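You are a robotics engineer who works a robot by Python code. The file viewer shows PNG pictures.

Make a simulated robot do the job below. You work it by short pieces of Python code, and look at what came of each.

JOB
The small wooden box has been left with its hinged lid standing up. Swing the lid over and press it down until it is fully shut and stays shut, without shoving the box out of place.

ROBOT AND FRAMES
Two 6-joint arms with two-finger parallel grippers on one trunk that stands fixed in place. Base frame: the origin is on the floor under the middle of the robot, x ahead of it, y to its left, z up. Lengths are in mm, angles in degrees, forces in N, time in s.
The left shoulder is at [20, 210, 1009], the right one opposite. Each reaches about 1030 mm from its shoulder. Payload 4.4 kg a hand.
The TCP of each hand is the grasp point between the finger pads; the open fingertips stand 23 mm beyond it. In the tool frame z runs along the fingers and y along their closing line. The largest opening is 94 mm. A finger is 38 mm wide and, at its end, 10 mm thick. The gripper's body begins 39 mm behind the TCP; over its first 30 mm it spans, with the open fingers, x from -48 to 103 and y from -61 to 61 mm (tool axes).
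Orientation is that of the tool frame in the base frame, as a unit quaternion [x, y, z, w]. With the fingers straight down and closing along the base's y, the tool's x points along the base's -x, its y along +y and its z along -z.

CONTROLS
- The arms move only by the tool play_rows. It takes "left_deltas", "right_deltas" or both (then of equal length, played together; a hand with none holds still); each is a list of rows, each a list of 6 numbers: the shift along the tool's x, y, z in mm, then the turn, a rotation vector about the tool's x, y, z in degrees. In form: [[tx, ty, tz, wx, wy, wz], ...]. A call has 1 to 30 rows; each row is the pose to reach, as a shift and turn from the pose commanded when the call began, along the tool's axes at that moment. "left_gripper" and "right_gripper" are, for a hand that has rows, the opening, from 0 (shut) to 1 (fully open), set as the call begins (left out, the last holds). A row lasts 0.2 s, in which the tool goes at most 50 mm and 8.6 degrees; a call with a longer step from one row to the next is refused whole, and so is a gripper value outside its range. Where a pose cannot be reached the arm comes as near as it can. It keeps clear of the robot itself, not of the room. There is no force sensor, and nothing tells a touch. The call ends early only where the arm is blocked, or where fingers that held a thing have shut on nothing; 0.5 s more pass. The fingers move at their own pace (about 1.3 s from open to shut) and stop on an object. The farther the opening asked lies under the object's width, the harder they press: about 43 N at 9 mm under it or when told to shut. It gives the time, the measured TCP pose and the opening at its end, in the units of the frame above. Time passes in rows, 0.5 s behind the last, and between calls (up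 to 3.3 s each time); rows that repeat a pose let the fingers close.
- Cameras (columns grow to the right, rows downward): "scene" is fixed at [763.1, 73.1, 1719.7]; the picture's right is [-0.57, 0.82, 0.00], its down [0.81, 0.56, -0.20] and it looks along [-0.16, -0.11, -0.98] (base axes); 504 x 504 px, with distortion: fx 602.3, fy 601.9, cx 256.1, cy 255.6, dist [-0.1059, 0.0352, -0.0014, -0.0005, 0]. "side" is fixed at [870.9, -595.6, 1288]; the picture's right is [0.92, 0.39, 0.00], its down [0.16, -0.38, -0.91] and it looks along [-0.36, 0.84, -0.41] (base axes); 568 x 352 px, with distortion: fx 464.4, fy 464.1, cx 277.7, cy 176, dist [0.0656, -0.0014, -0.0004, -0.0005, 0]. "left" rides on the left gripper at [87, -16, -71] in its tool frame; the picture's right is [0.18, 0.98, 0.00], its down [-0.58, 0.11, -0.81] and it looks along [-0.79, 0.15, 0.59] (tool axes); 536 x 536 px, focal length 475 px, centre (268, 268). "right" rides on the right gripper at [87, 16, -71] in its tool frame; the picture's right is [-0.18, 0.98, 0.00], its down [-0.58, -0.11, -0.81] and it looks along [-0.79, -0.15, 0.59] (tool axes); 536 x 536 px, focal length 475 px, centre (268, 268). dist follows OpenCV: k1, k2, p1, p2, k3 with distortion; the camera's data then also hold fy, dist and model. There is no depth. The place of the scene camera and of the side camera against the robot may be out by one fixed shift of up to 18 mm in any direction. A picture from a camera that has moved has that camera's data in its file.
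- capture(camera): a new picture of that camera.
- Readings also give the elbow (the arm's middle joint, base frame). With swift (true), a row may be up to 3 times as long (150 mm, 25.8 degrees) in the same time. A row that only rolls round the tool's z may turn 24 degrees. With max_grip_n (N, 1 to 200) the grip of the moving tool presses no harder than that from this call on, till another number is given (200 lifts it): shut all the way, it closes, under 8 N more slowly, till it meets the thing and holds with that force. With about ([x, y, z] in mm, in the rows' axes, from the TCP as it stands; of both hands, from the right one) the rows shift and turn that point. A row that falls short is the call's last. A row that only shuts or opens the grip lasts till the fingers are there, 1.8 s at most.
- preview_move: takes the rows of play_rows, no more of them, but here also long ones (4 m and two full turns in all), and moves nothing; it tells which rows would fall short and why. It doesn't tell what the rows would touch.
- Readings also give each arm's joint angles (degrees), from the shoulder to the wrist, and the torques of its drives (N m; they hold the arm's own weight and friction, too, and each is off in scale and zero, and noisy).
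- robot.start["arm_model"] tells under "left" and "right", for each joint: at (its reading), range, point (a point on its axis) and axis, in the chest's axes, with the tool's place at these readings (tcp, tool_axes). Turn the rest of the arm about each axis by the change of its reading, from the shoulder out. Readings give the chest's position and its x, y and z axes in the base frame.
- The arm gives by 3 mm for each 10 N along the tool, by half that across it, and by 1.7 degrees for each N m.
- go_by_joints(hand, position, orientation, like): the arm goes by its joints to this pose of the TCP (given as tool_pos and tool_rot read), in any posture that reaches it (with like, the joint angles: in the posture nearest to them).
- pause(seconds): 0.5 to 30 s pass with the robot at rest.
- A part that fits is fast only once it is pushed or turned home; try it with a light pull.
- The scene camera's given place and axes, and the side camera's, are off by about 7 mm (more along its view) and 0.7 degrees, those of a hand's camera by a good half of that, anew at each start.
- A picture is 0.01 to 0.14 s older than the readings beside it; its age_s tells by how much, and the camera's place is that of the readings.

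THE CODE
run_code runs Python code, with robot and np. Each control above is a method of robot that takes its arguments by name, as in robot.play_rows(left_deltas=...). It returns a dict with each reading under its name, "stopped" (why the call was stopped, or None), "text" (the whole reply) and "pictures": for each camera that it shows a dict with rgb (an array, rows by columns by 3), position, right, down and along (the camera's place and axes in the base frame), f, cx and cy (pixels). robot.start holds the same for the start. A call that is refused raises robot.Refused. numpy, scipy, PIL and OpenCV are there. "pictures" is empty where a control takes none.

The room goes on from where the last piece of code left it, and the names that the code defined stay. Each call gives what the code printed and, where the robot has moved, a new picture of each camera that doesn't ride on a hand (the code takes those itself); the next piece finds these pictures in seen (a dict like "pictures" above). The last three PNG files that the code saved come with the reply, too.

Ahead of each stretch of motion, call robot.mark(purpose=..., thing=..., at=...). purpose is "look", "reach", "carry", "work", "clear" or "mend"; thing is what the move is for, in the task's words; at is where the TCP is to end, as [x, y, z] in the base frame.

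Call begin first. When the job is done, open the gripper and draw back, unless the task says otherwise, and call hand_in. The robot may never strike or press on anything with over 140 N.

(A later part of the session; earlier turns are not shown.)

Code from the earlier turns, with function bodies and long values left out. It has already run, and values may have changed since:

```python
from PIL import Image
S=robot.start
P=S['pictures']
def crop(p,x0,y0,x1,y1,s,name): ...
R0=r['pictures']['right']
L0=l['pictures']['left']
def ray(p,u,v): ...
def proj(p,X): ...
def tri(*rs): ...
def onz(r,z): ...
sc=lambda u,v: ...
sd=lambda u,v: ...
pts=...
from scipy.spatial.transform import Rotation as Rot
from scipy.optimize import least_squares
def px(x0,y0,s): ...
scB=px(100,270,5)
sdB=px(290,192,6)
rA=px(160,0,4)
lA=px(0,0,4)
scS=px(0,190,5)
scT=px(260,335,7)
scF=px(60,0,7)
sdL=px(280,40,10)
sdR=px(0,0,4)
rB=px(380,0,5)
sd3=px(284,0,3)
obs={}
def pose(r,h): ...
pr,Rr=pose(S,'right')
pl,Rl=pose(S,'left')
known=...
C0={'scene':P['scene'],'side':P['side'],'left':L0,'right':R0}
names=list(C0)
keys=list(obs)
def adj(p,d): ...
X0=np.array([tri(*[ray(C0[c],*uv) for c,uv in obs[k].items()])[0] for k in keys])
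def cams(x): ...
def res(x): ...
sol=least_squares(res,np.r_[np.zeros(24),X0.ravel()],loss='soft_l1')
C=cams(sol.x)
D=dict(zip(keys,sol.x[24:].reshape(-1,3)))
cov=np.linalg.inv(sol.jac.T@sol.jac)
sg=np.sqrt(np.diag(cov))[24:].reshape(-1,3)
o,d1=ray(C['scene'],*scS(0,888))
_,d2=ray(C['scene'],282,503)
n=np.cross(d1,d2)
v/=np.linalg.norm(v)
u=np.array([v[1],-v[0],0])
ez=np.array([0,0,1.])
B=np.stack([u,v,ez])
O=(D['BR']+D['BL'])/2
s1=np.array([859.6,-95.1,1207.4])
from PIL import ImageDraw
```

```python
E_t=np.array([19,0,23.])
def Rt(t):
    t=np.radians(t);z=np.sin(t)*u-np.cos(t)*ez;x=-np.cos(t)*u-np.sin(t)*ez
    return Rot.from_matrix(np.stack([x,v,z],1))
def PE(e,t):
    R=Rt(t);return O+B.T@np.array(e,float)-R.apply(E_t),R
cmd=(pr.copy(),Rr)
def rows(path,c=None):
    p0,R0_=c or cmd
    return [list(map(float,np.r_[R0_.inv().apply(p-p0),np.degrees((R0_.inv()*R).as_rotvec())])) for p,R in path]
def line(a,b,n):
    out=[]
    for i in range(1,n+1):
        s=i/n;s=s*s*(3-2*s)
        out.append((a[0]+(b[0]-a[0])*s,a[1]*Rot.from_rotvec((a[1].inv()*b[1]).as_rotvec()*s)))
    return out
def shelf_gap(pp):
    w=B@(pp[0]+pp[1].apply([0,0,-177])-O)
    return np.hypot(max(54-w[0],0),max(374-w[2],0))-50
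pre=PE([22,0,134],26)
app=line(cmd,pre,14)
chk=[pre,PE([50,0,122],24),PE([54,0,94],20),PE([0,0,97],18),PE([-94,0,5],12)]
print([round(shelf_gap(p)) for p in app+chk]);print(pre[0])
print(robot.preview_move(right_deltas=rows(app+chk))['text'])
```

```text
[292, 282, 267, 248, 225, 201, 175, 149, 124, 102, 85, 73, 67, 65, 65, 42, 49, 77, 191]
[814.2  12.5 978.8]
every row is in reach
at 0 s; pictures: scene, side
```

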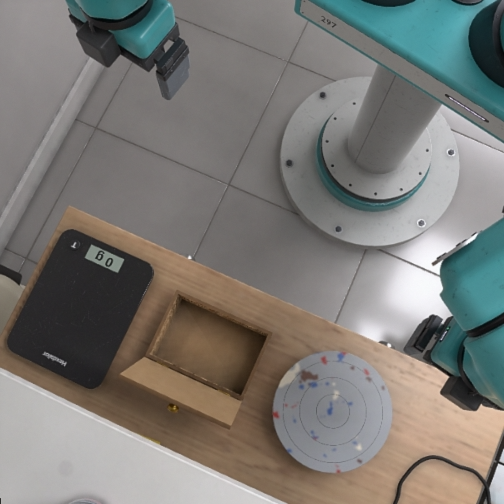

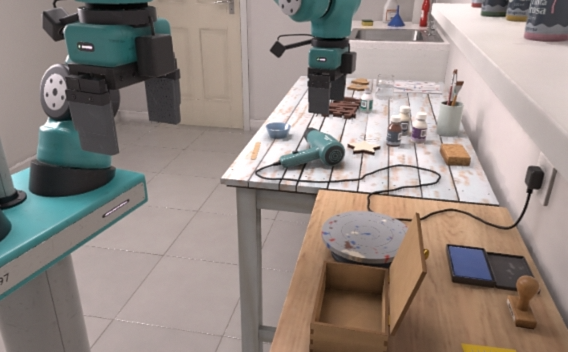

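```python
def play(path,**k):
    global cmd
    r=robot.play_rows(right_deltas=rows(path),**k);cmd=path[-1]
    p,R=pose(r,'right')
    print('stopped',r['stopped'],'t',r['time'],'tcp',p,'err',B@(p-cmd[0]),'rot err',np.degrees((cmd[1].inv()*R).as_rotvec()),'E',B@(p+R.apply(E_t)-O),'open',r['right_opening'])
    print(r['right_joint angles'],r['right_joint torques'])
    return r
robot.mark(purpose='reach',thing='the lid of the small wooden box',at=[float(a) for a in PE([54,0,94],20)[0]])
r1=play(app,right_gripper=0.45)
R1=robot.capture(camera='right')['pictures']['right'];crop(R1,0,0,536,536,2,'a.png')
S1=robot.capture(camera='side')['pictures']['side'];crop(S1,290,132,490,352,5,'b.png')
p,R=pose(r1,'right')
for q in ([19,-30,23],[-19,-30,23],[-19,21,23]): print(q,(proj(C['side'],p+R.apply(q))[0]+.5-[290,132])*5)
for k in pts: print(k,proj(R1,D[k])[0]*2)
```

```text
stopped None t 3.2 tcp [815.4  12.2 977.8] err [ 1.1 -0.5 -1. ] rot err [-0.2  0.2 -0.1] E [ 23.   -0.4 133.1] open 42.7
[-22.6, 57.4, 0.0, 71.7, -37.8, 38.0, 35.1] [-11.02, -27.46, 0.42, -11.75, -1.53, -0.86, 0.22]
[19, -30, 23] [619.8 523.7]
[-19, -30, 23] [760.  485.6]
[-19, 21, 23] [741.4 396.1]
FR [-4487.7 -7390.4]
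FL [-16908.   83771.9]
BR [-183.3 -679.8]
BL [ 1098.1 -1113.1]
LRi [-23.9 217. ]
LLi [1154.2   14.1]
LLo [1140.    36.4]
knob [512.7  33.5]
LRb [-161.2 -628. ]
at 3 s; pictures: scene, side, a.png, b.png
```

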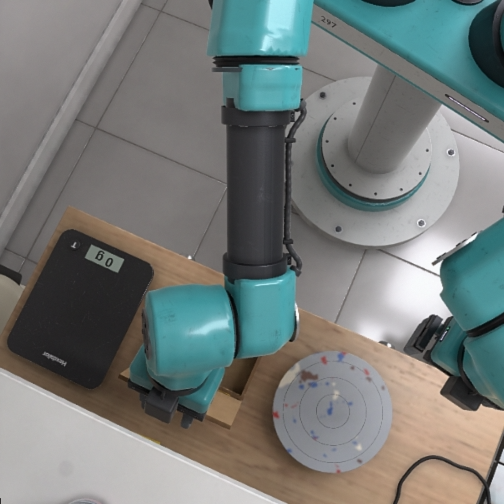

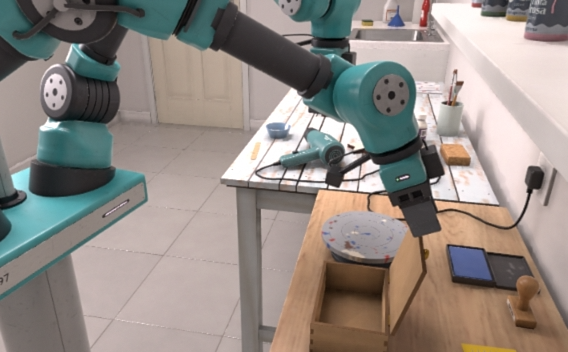

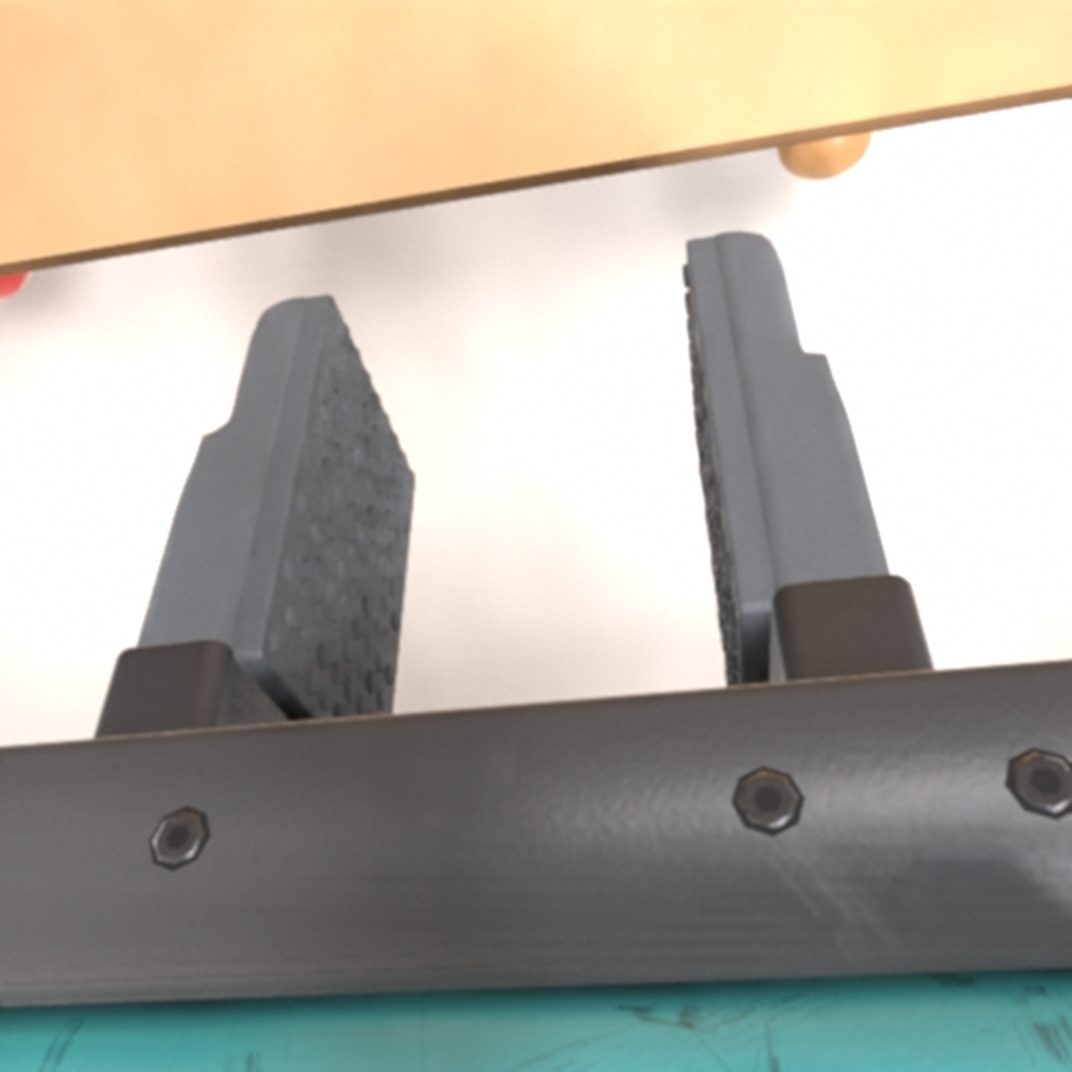

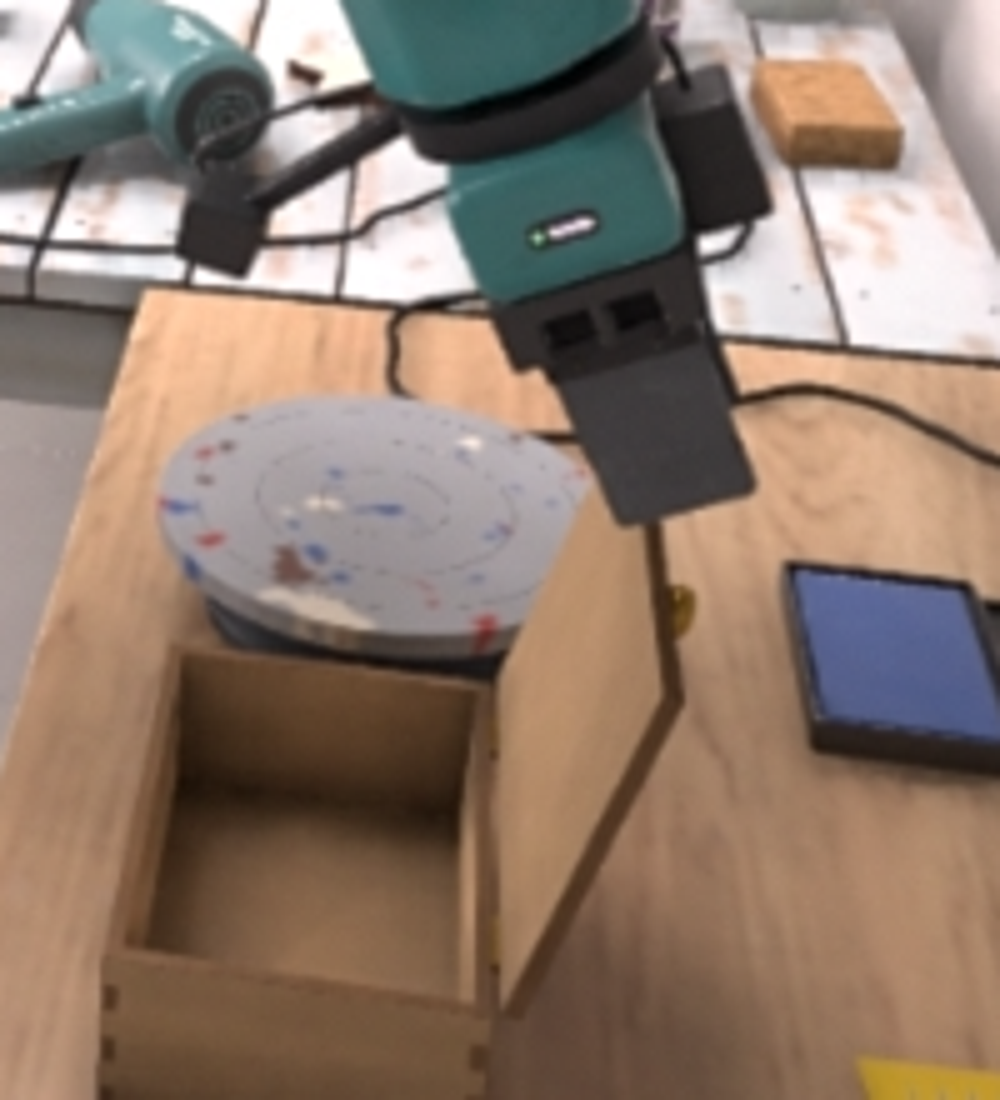

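```python
p1,Rr1=pose(r1,'right')
print({a:b for a,b in R1.items() if a!='rgb'})
print('cam in tool',Rr1.inv().apply(R1['position']-p1),Rr.inv().apply(R0['position']-pr),Rl.inv().apply(L0['position']-pl))
for q in ([19,-21.3,23],[19,21.3,23],[-19,-21.3,23]): print(q,proj(R1,p1+Rr1.apply(q))[0]*2)
h2=px(0,0,2);sd5=px(290,132,5)
def camR(x,pic,Rn):
    d=x[18:24];M=Rn*Rr.inv();return adj(pic,np.r_[M.apply(d[:3]),M.apply(d[3:])])
def res2(x,show=False):
    r=list(res(x));Cc=cams(x);Dd=dict(zip(keys,x[24:].reshape(-1,3)));c=camR(x,R1,Rr1);e=[]
    for q,uv in (([19,-21.3,23],(331,295)),([19,21.3,23],(687,240)),([-19,-21.3,23],(414,474))):
        e+=list((proj(c,p1+Rr1.apply(q))[0]-h2(*uv))/4)
    for q,uv in (([19,-30,23],(619,528)),([-19,-30,23],(757,492))):
        e+=list((proj(Cc['side'],p1+Rr1.apply(q))[0]-sd5(*uv))/1.)
    for uv in ((0,264),(536,171),(1070,86)):
        o,d=ray(c,*h2(*uv));n=np.cross(d,Dd['LLi']-Dd['LRi']);n/=np.linalg.norm(n);e.append((Dd['LRi']-o)@n/0.8)
    if show:print(np.array(e))
    return np.array(r+e)
sol2=least_squares(res2,sol.x,loss='soft_l1');res2(sol2.x,True)
print(sol2.cost,sol2.x[:24].reshape(4,6))
D2=dict(zip(keys,sol2.x[24:].reshape(-1,3)));C2=cams(sol2.x)
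for k in pts: print(k,B@(D2[k]-O))
```

```text
{'position': array([ 704.7,    7.6, 1006.2]), 'right': array([-0. ,  1. ,  0.1]), 'down': array([ 0.2, -0.1,  1. ]), 'along': array([ 1. ,  0. , -0.2]), 'f': 475.1, 'cx': 268.0, 'cy': 268.0, 'age_s': 0.042}
cam in tool [ 86.4  16.2 -73.2] [ 86.2  15.2 -74.4] [ 86.9 -17.2 -70.6]
[19, -21.3, 23] [337.3 253.3]
[19, 21.3, 23] [689.2 197. ]
[-19, -21.3, 23] [424.  455.3]
[ 0.6 -0.4 -1.2 -0.   0.8  0.9 -0.2  0.   0.3 -0.3 -0.6  0.2 -0.3]
20.903769796131684 [[-13.3   5.2   8.1   0.4   1.    0.2]
 [-15.6  -3.1   2.6  -0.1  -0.2  -0.1]
 [  1.4  -0.1  -0.1   0.2  -0.2  -0.2]
 [ -5.    1.7  -1.1   0.1  -0.2   0.1]]
FR [-107.9  -80.2    0.6]
FL [-108.3   78.9    0.6]
BR [  0.7 -79.3   0.7]
BL [ 1.1 80.7  0.9]
LRi [ 34.1 -80.  114.1]
LLi [ 34.5  79.3 114.4]
LLo [ 38.8  79.7 113.9]
knob [46.7 -0.6 90.4]
LRb [  4.7 -79.9   2.8]
at 3 s; pictures: none, as the robot has not moved
```

```python
H=np.array([3.2,0.5]);LL=117.7;TH=5.;dd=20.
def arc(th,t):
    a=np.radians(th);d=np.array([-np.cos(a),np.sin(a)]);n=np.array([np.sin(a),np.cos(a)])
    if th>90-t: e=H+LL*d+TH*n+dd*np.array([np.sin(np.radians(t)),-np.cos(np.radians(t))])
    else: e=H+(LL-dd)*d+TH*n
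    return PE([e[0],0,e[1]],t)
path=[PE([29,0,133],25.5),PE([41,0,128],24.5),PE([50,0,118],23),PE([54,0,106],21.5),PE([53,0,98],20.3),PE([51,0,95],20)]
r2=play(path)
robot.mark(purpose='work',thing='the lid of the small wooden box: swing it over',at=[float(a) for a in arc(86,20)[0]])
r3=play([arc(th,20) for th in (105.5,103,99.5,95,90,86)])
R3=robot.capture(camera='right')['pictures']['right'];crop(R3,0,0,536,536,2,'a.png')
S3=robot.capture(camera='side')['pictures']['side'];crop(S3,290,132,490,352,5,'b.png')
```

```text
stopped None t 4.8 tcp [845.7  16.6 939.8] err [-0.3 -1.7  0.9] rot err [ 0.  -0.4 -0.1] E [50.9 -1.8 95.9] open 42.7
[-21.6, 66.3, 0.0, 55.8, -29.6, 48.1, 25.5] [-11.89, -29.85, 0.48, -11.57, -1.45, -0.69, 0.15]
stopped None t 6.3 tcp [800.7   8.8 944.2] err [-1.8 -1.1  0.9] rot err [ 0.  -0.4 -0.1] E [  5.2  -1.2 100.3] open 42.7
[-22.1, 59.0, 0.0, 71.9, -34.4, 40.9, 32.6] [-11.87, -27.12, 0.56, -11.22, -1.43, -0.74, 0.21]
at 6 s; pictures: scene, side, a.png, b.png
```

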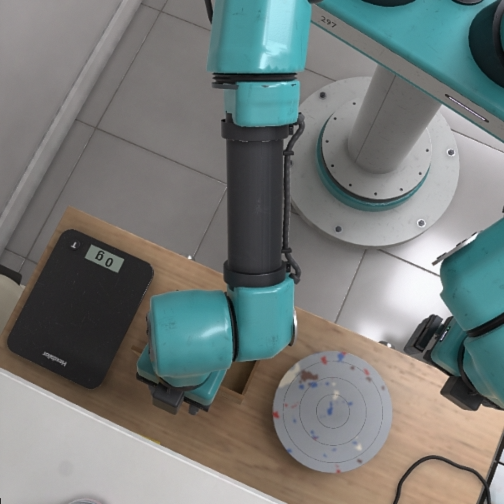

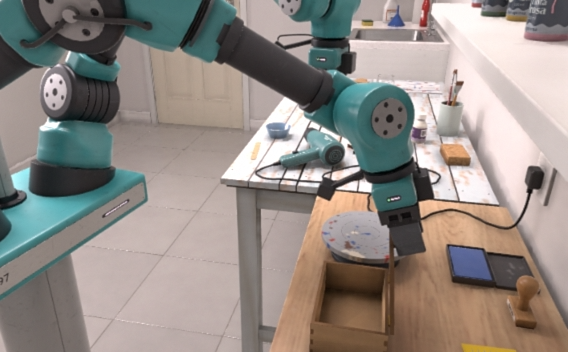

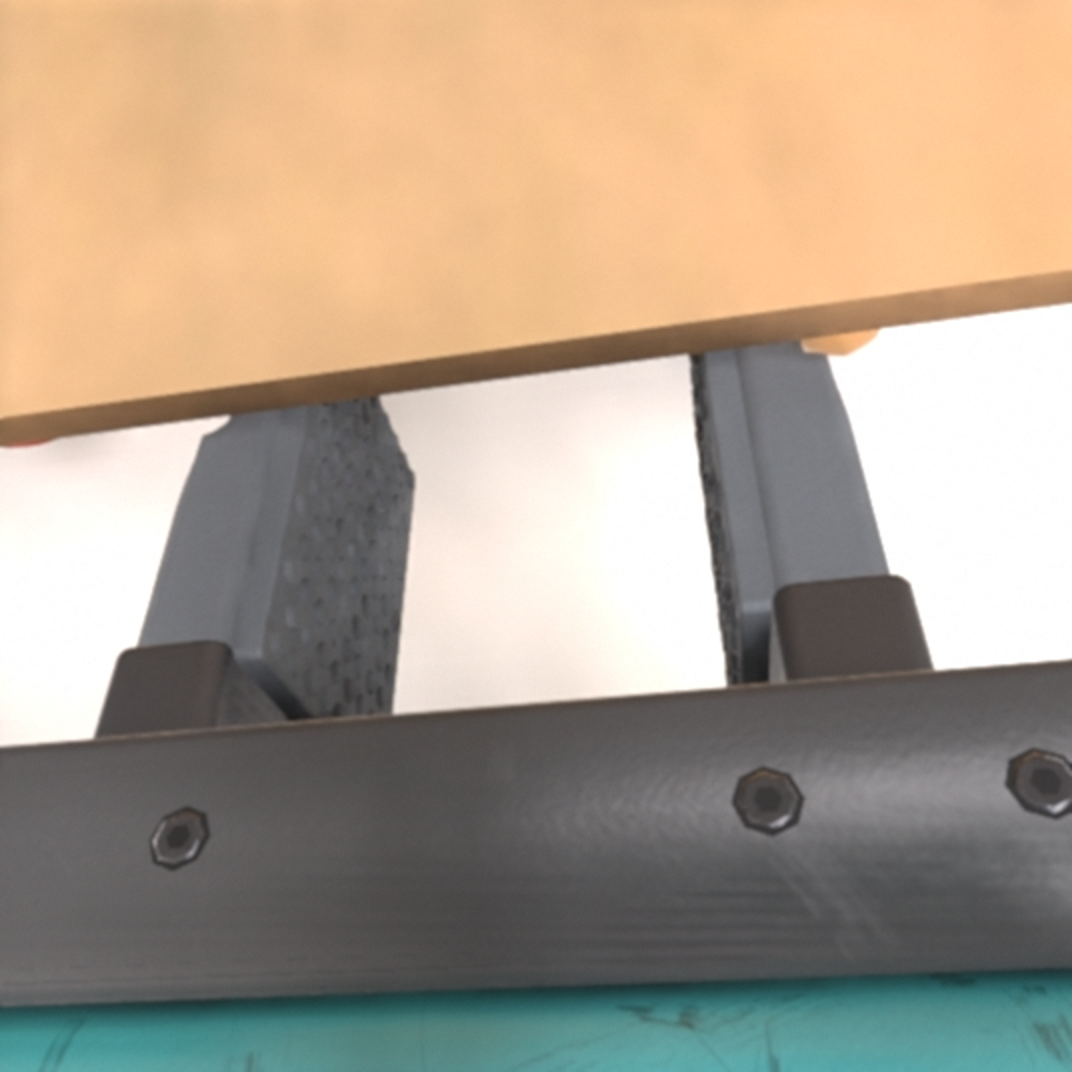

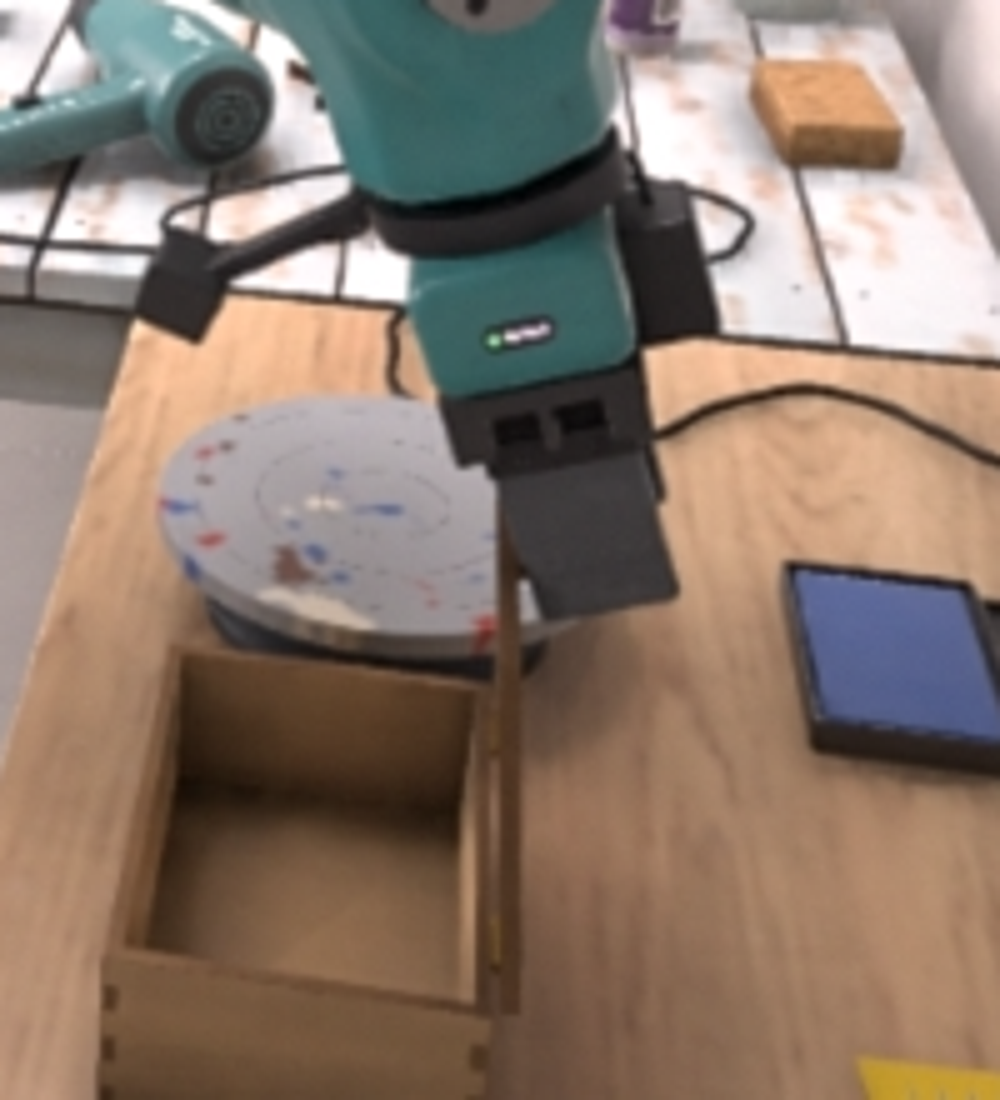

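```python
ths=[83,78,72,66,60,54,48,42,36,30,24,18,13,9,7]
path=[arc(th,float(np.interp(th,[7,66],[12,20]))) for th in ths]
robot.mark(purpose='work',thing='the lid of the small wooden box: swing it over',at=[float(a) for a in path[-1][0]])
r4=play(path)
R4=robot.capture(camera='right')['pictures']['right'];crop(R4,0,0,536,536,2,'a.png')
S4=robot.capture(camera='side')['pictures']['side'];crop(S4,290,132,490,352,5,'b.png')
```

```text
stopped None t 9.6 tcp [706.4  -8.5 859.7] err [-1.5 -0.8  0.1] rot err [-0.  0. -0.] E [-94.7  -0.7  17.5] open 42.7
[-21.0, 55.9, 0.0, 92.9, -40.6, 32.9, 43.0] [-10.21, -25.77, 0.54, -9.49, -0.93, -0.53, 0.12]
at 10 s; pictures: scene, side, a.png, b.png
```

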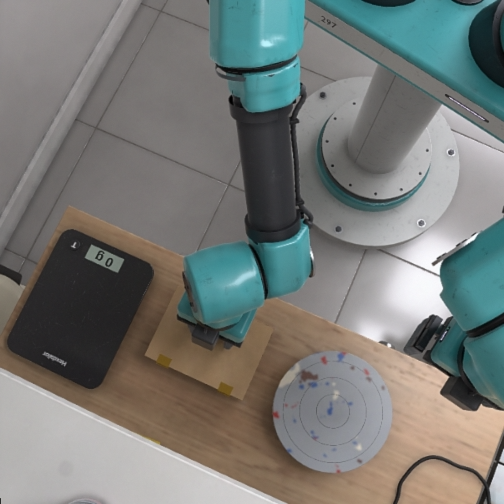

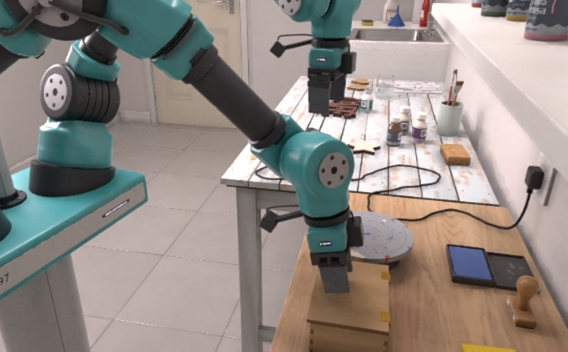

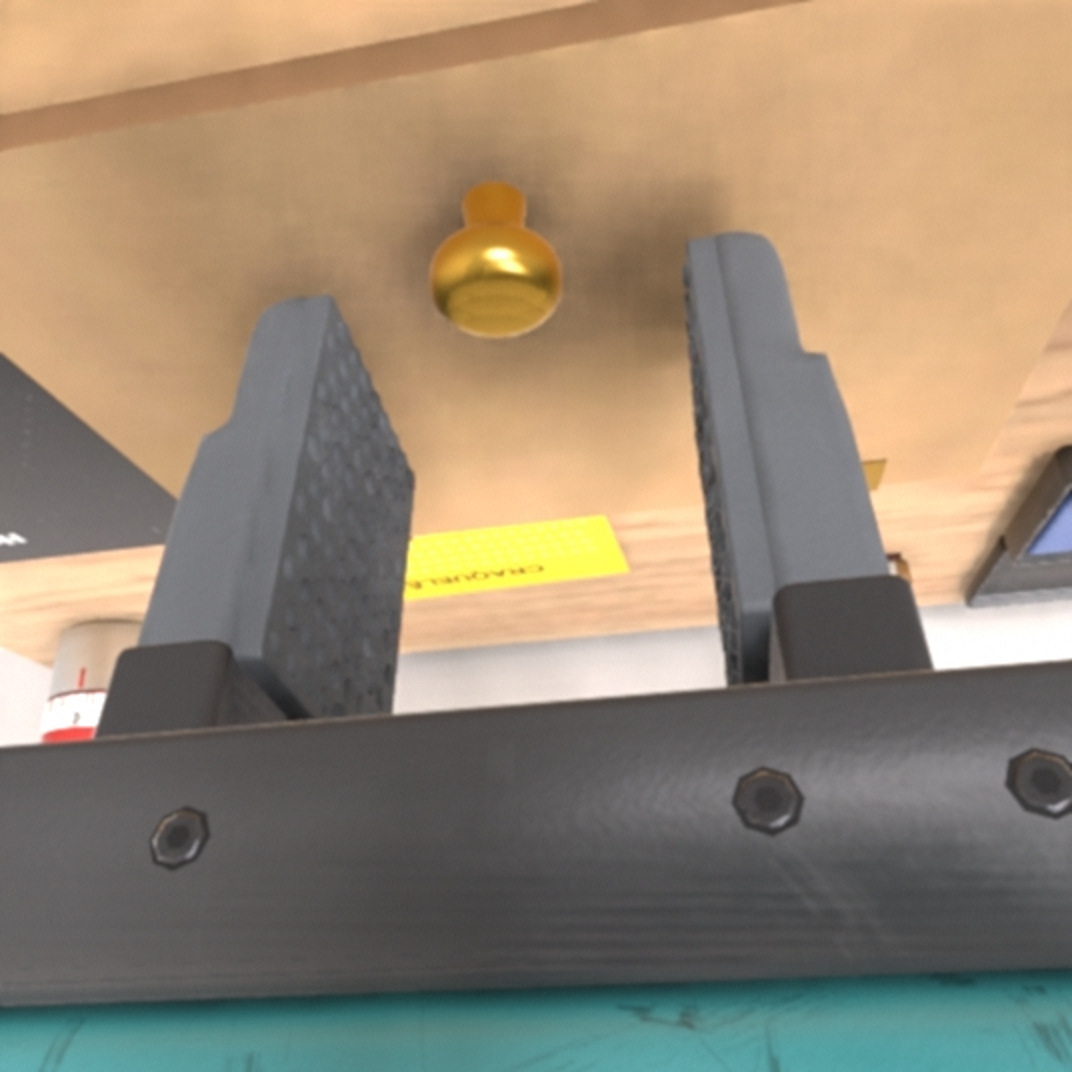

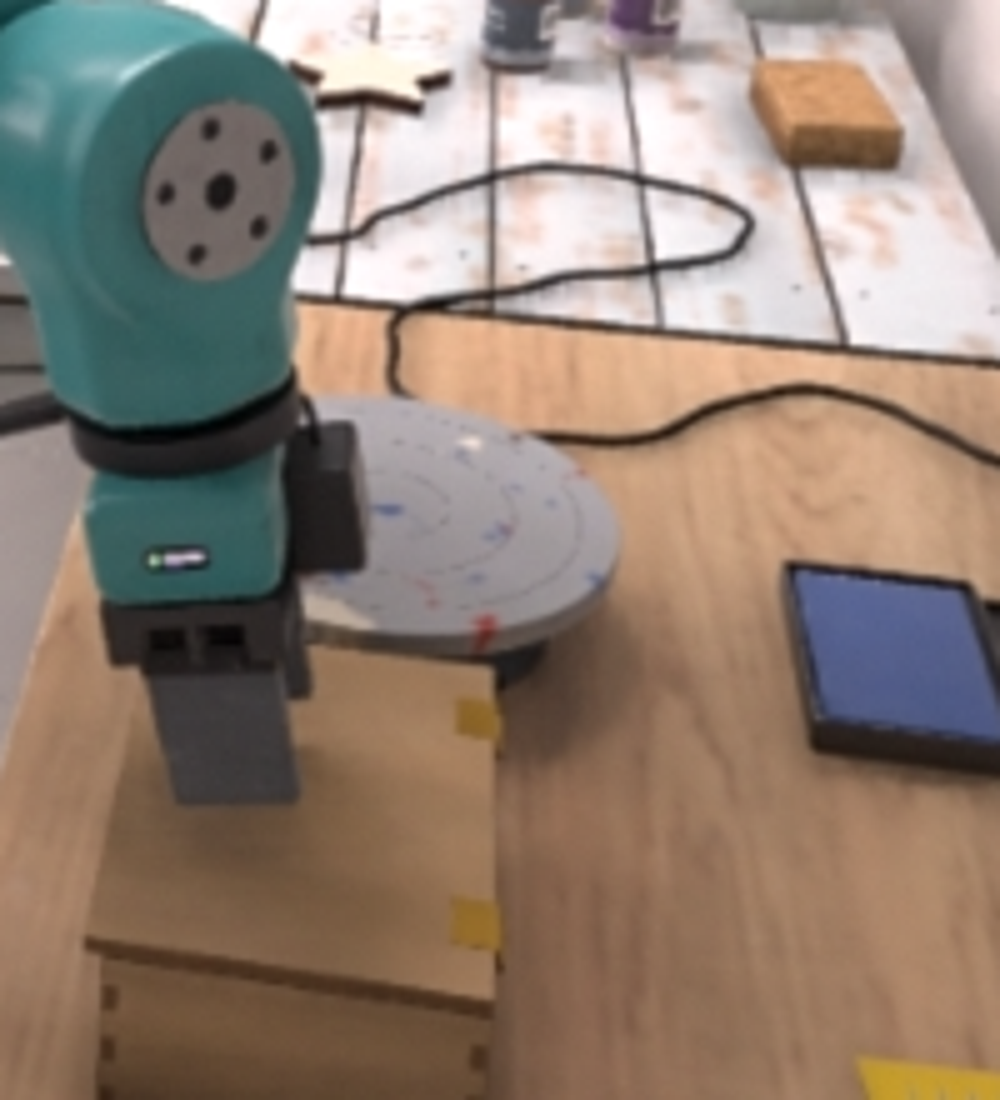

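```python
def avg(cam,n=6):
    ps=[robot.capture(camera=cam)['pictures'][cam] for _ in range(n)]
    q=dict(ps[0]);q['rgb']=np.mean([p['rgb'] for p in ps],0).astype(np.uint8);return q
S4=avg('side')
def strip(ps,name):
    a=np.vstack([p['rgb'][308:352,300:400] for p in ps]).astype(float)
    a=np.clip((a-30)*1.9,0,255).astype(np.uint8)
    Image.fromarray(a).resize((1000,440*len(ps)),Image.BICUBIC).save(name)
strip([S3,S4],'a.png')
def onv(r,vv):
    o,d=r;return B@(o+d*((vv-(o-O)@v)/(d@v))-O)
for uv in [(86,938),(86,949),(493,1000),(493,1013)]: print(onv(ray(C2['side'],*sd5(*uv)),-80))
```

```text
[-113.6  -80.     5.9]
[-113.4  -80.     1.9]
[  1.2 -80.    6.6]
[  1.6 -80.    2. ]
at 10 s; pictures: a.png
```

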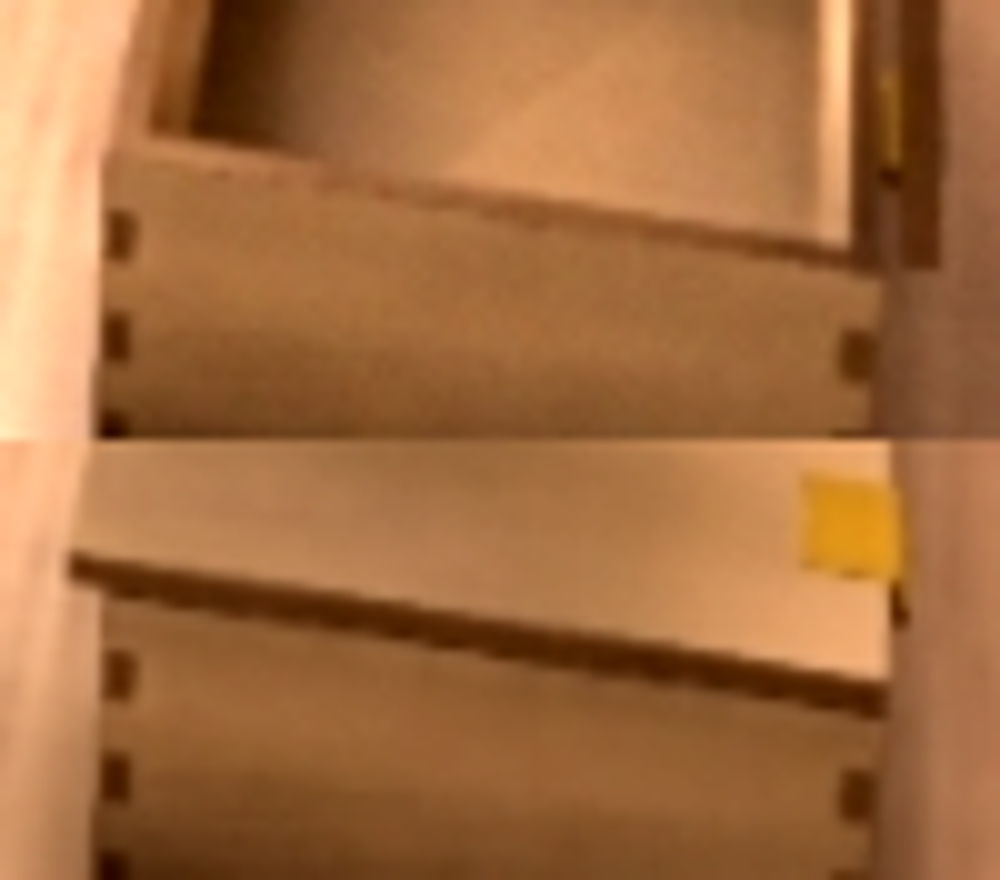

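```python
path=[PE([-93.5,0,z],12) for z in (13,8.5,5,2.5,0.5)]
robot.mark(purpose='work',thing='the lid of the small wooden box: press it shut',at=[float(a) for a in path[-1][0]])
r5=play(path)
R5=robot.capture(camera='right')['pictures']['right'];crop(R5,0,0,536,536,2,'a.png')
S5=avg('side');crop(S5,290,132,490,352,5,'b.png');strip([S4,S5],'c.png')
```

```text
stopped None t 10.8 tcp [707.8  -7.3 849.4] err [0.4 0.2 6.7] rot err [-0.  0. -0.] E [-93.1   0.2   7.2] open 42.7
[-20.6, 56.7, 0.0, 92.9, -41.5, 32.1, 43.8] [-7.57, -17.4, 0.54, -4.57, 0.05, -0.61, 0.18]
at 11 s; pictures: scene, side, a.png, b.png, c.png
```

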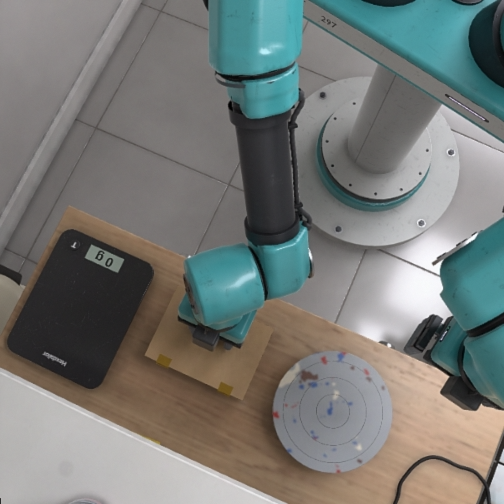

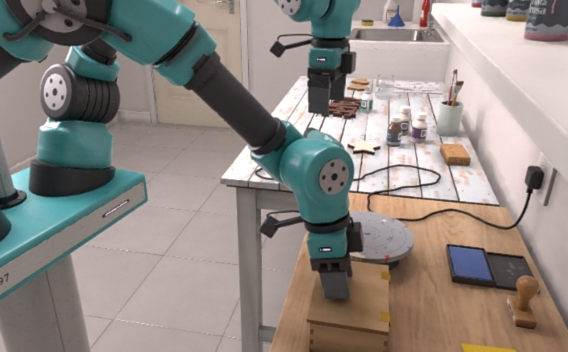

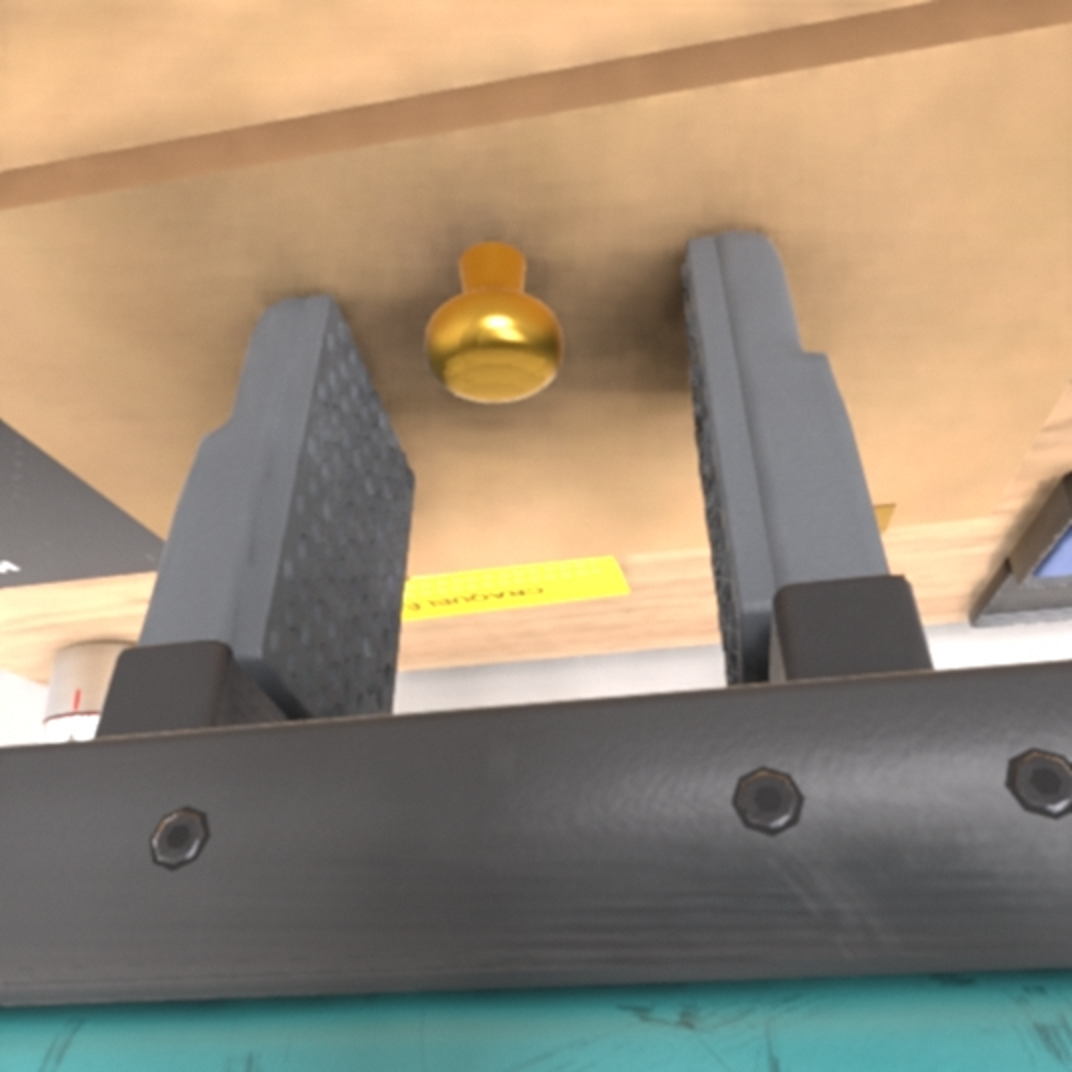

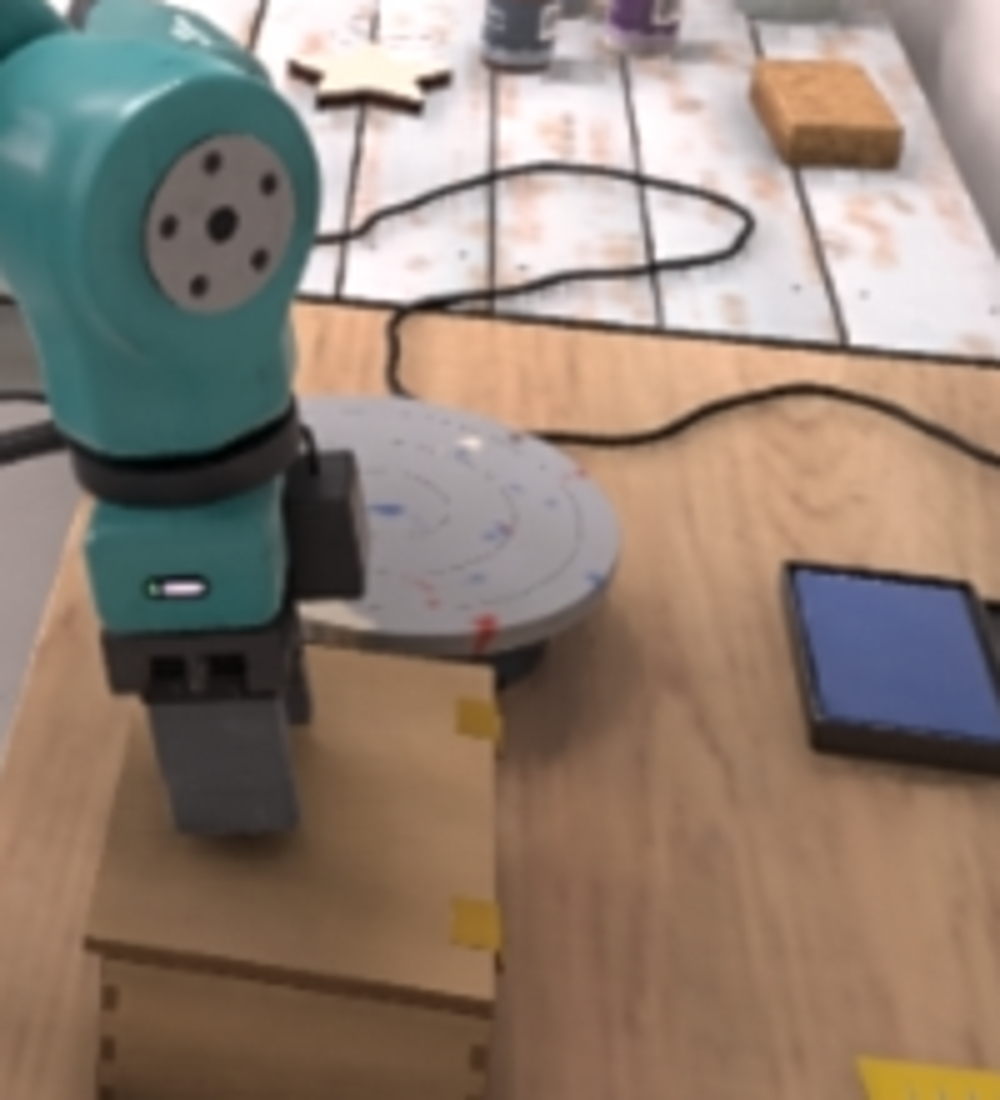

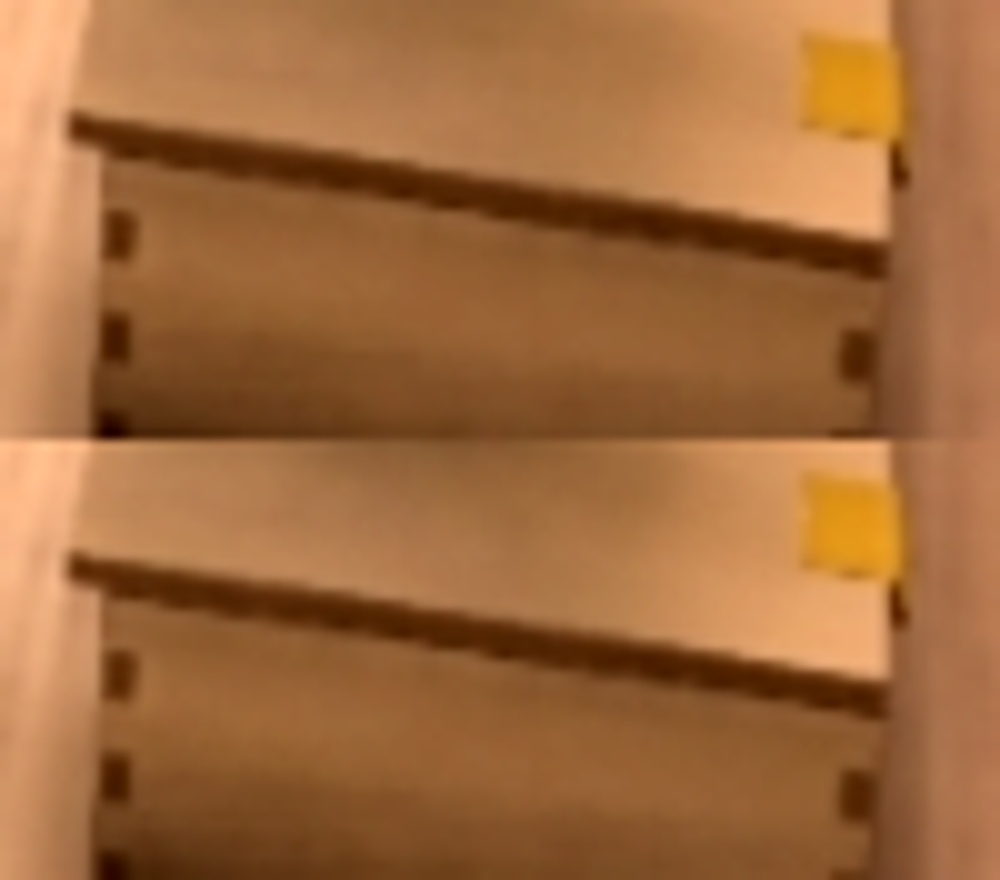

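```python
end=PE([-190,-40,160],12)
robot.mark(purpose='clear',thing='the shut lid of the small wooden box',at=[float(a) for a in end[0]])
r6=play([PE([-93.5,0,10],12),PE([-98,0,32],12)])
r7=play(line(cmd,end,7),right_gripper=1.0)
R7=robot.capture(camera='right')['pictures']['right']
S7=avg('side');crop(S7,290,132,490,352,5,'b.png');strip([S5,S7],'c.png')
Sc7=avg('scene');crop(Sc7,100,270,300,460,5,'a.png')
```

```text
stopped None t 11.7 tcp [702.2  -7.8 875.7] err [-0.7  0.7  1.5] rot err [-0.  -0.1 -0. ] E [-98.6   0.7  33.5] open 42.7
[-21.5, 54.4, 0.0, 93.6, -39.8, 33.6, 42.6] [-10.23, -25.19, 0.67, -9.36, -0.89, -0.51, 0.2]
stopped None t 13.4 tcp [ 619.5  -64.2 1004.6] err [-0.3  0.5  2.4] rot err [-0.  -0.1 -0. ] E [-190.3  -39.5  162.4] open 93.7
[-23.9, 35.2, 0.0, 108.0, -35.4, 38.1, 39.5] [-8.33, -19.48, 0.45, -10.36, -1.04, -0.53, 0.17]
at 13 s; pictures: scene, side, b.png, c.png, a.png
```

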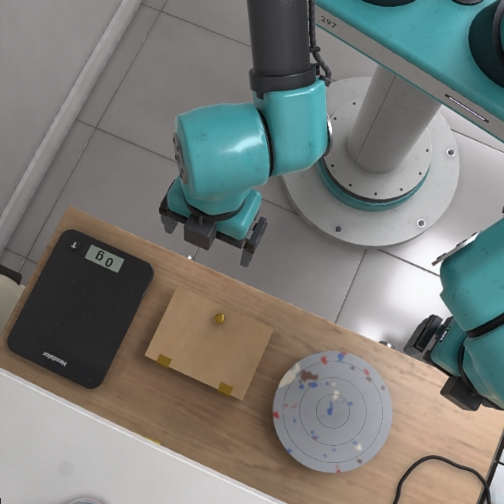

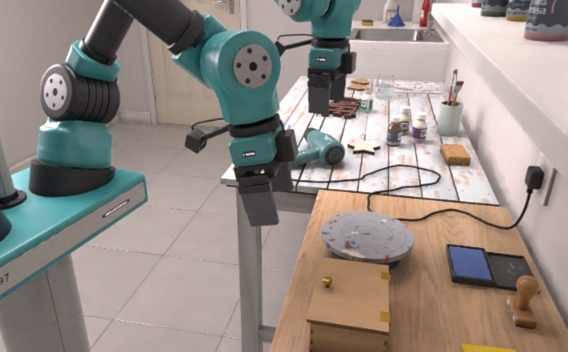

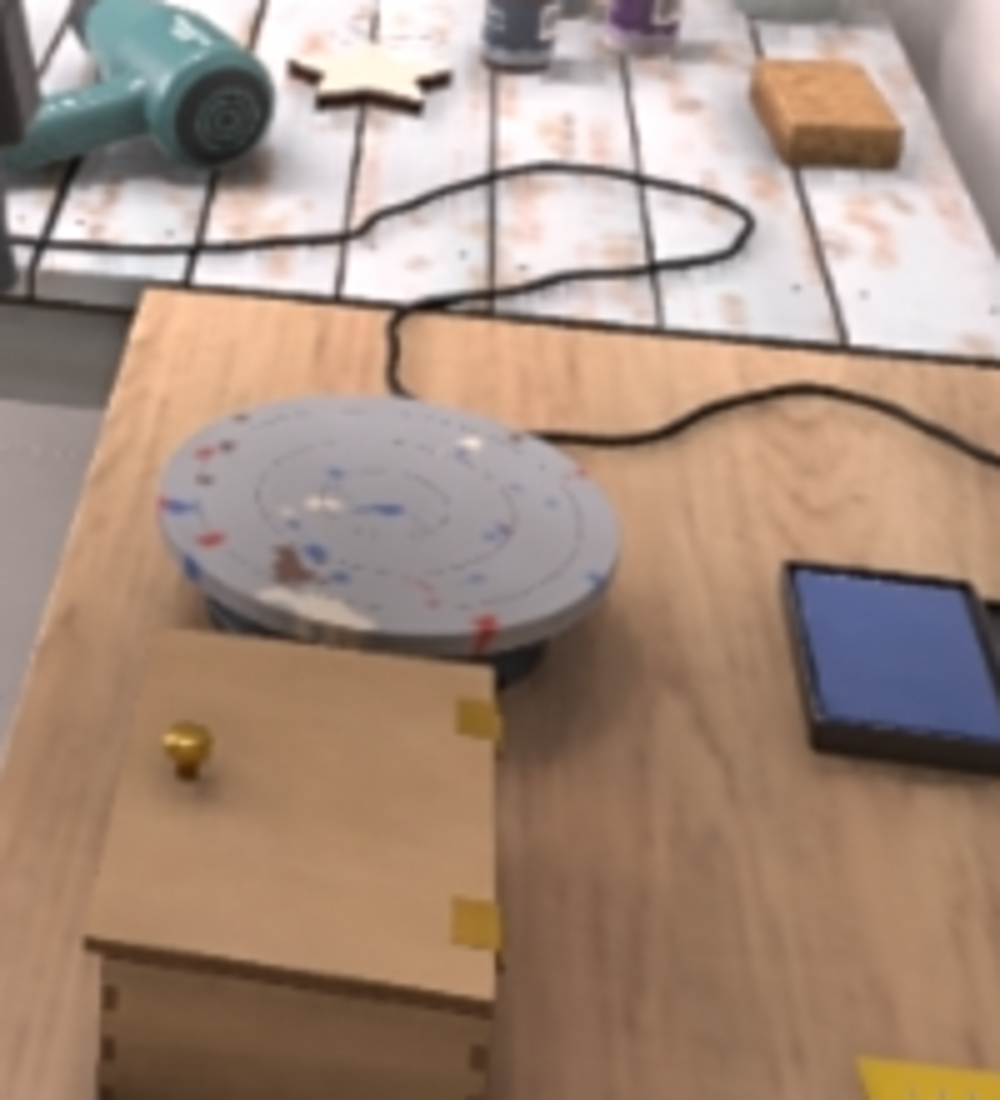

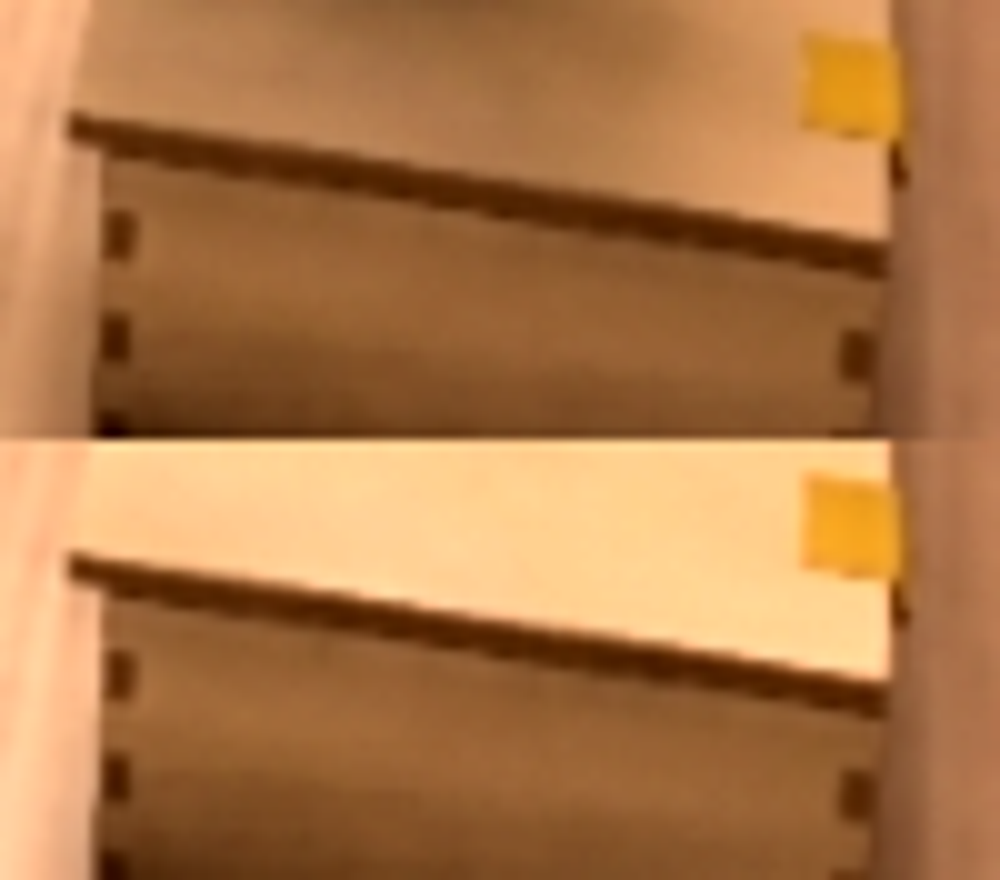

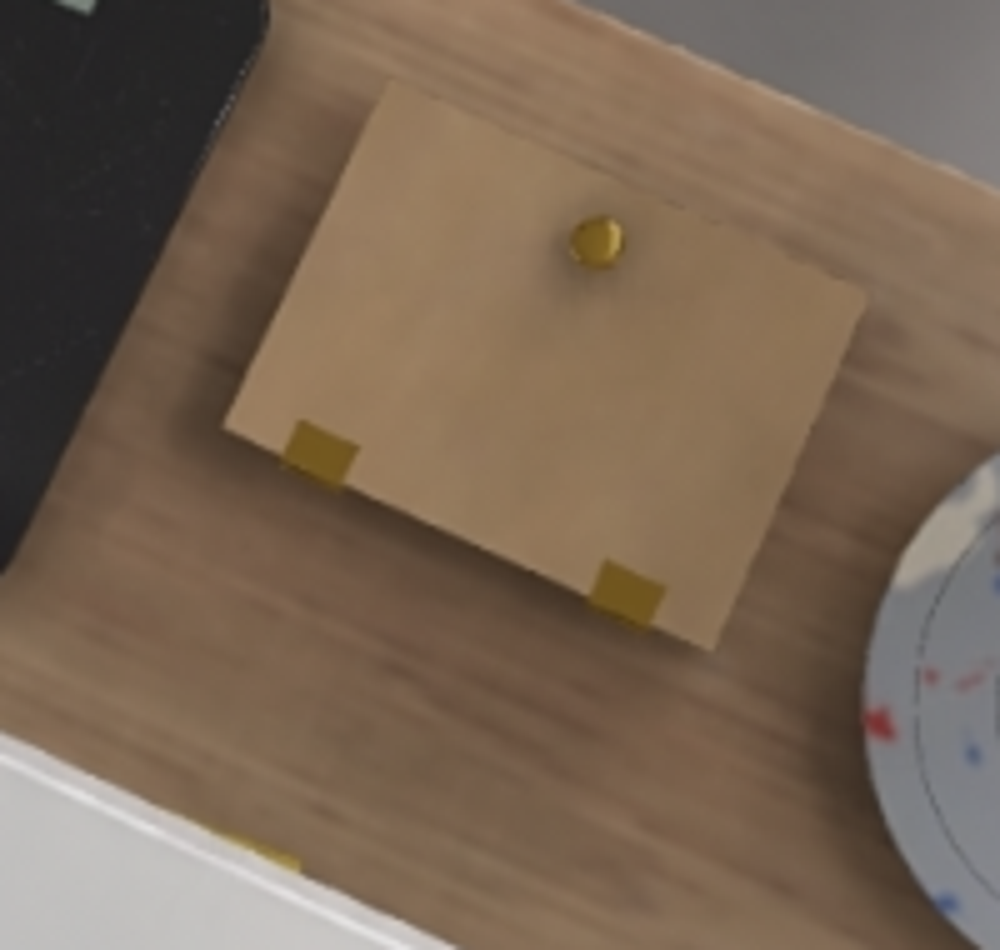

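Request:
hand_in()

```text
Handed in.
```

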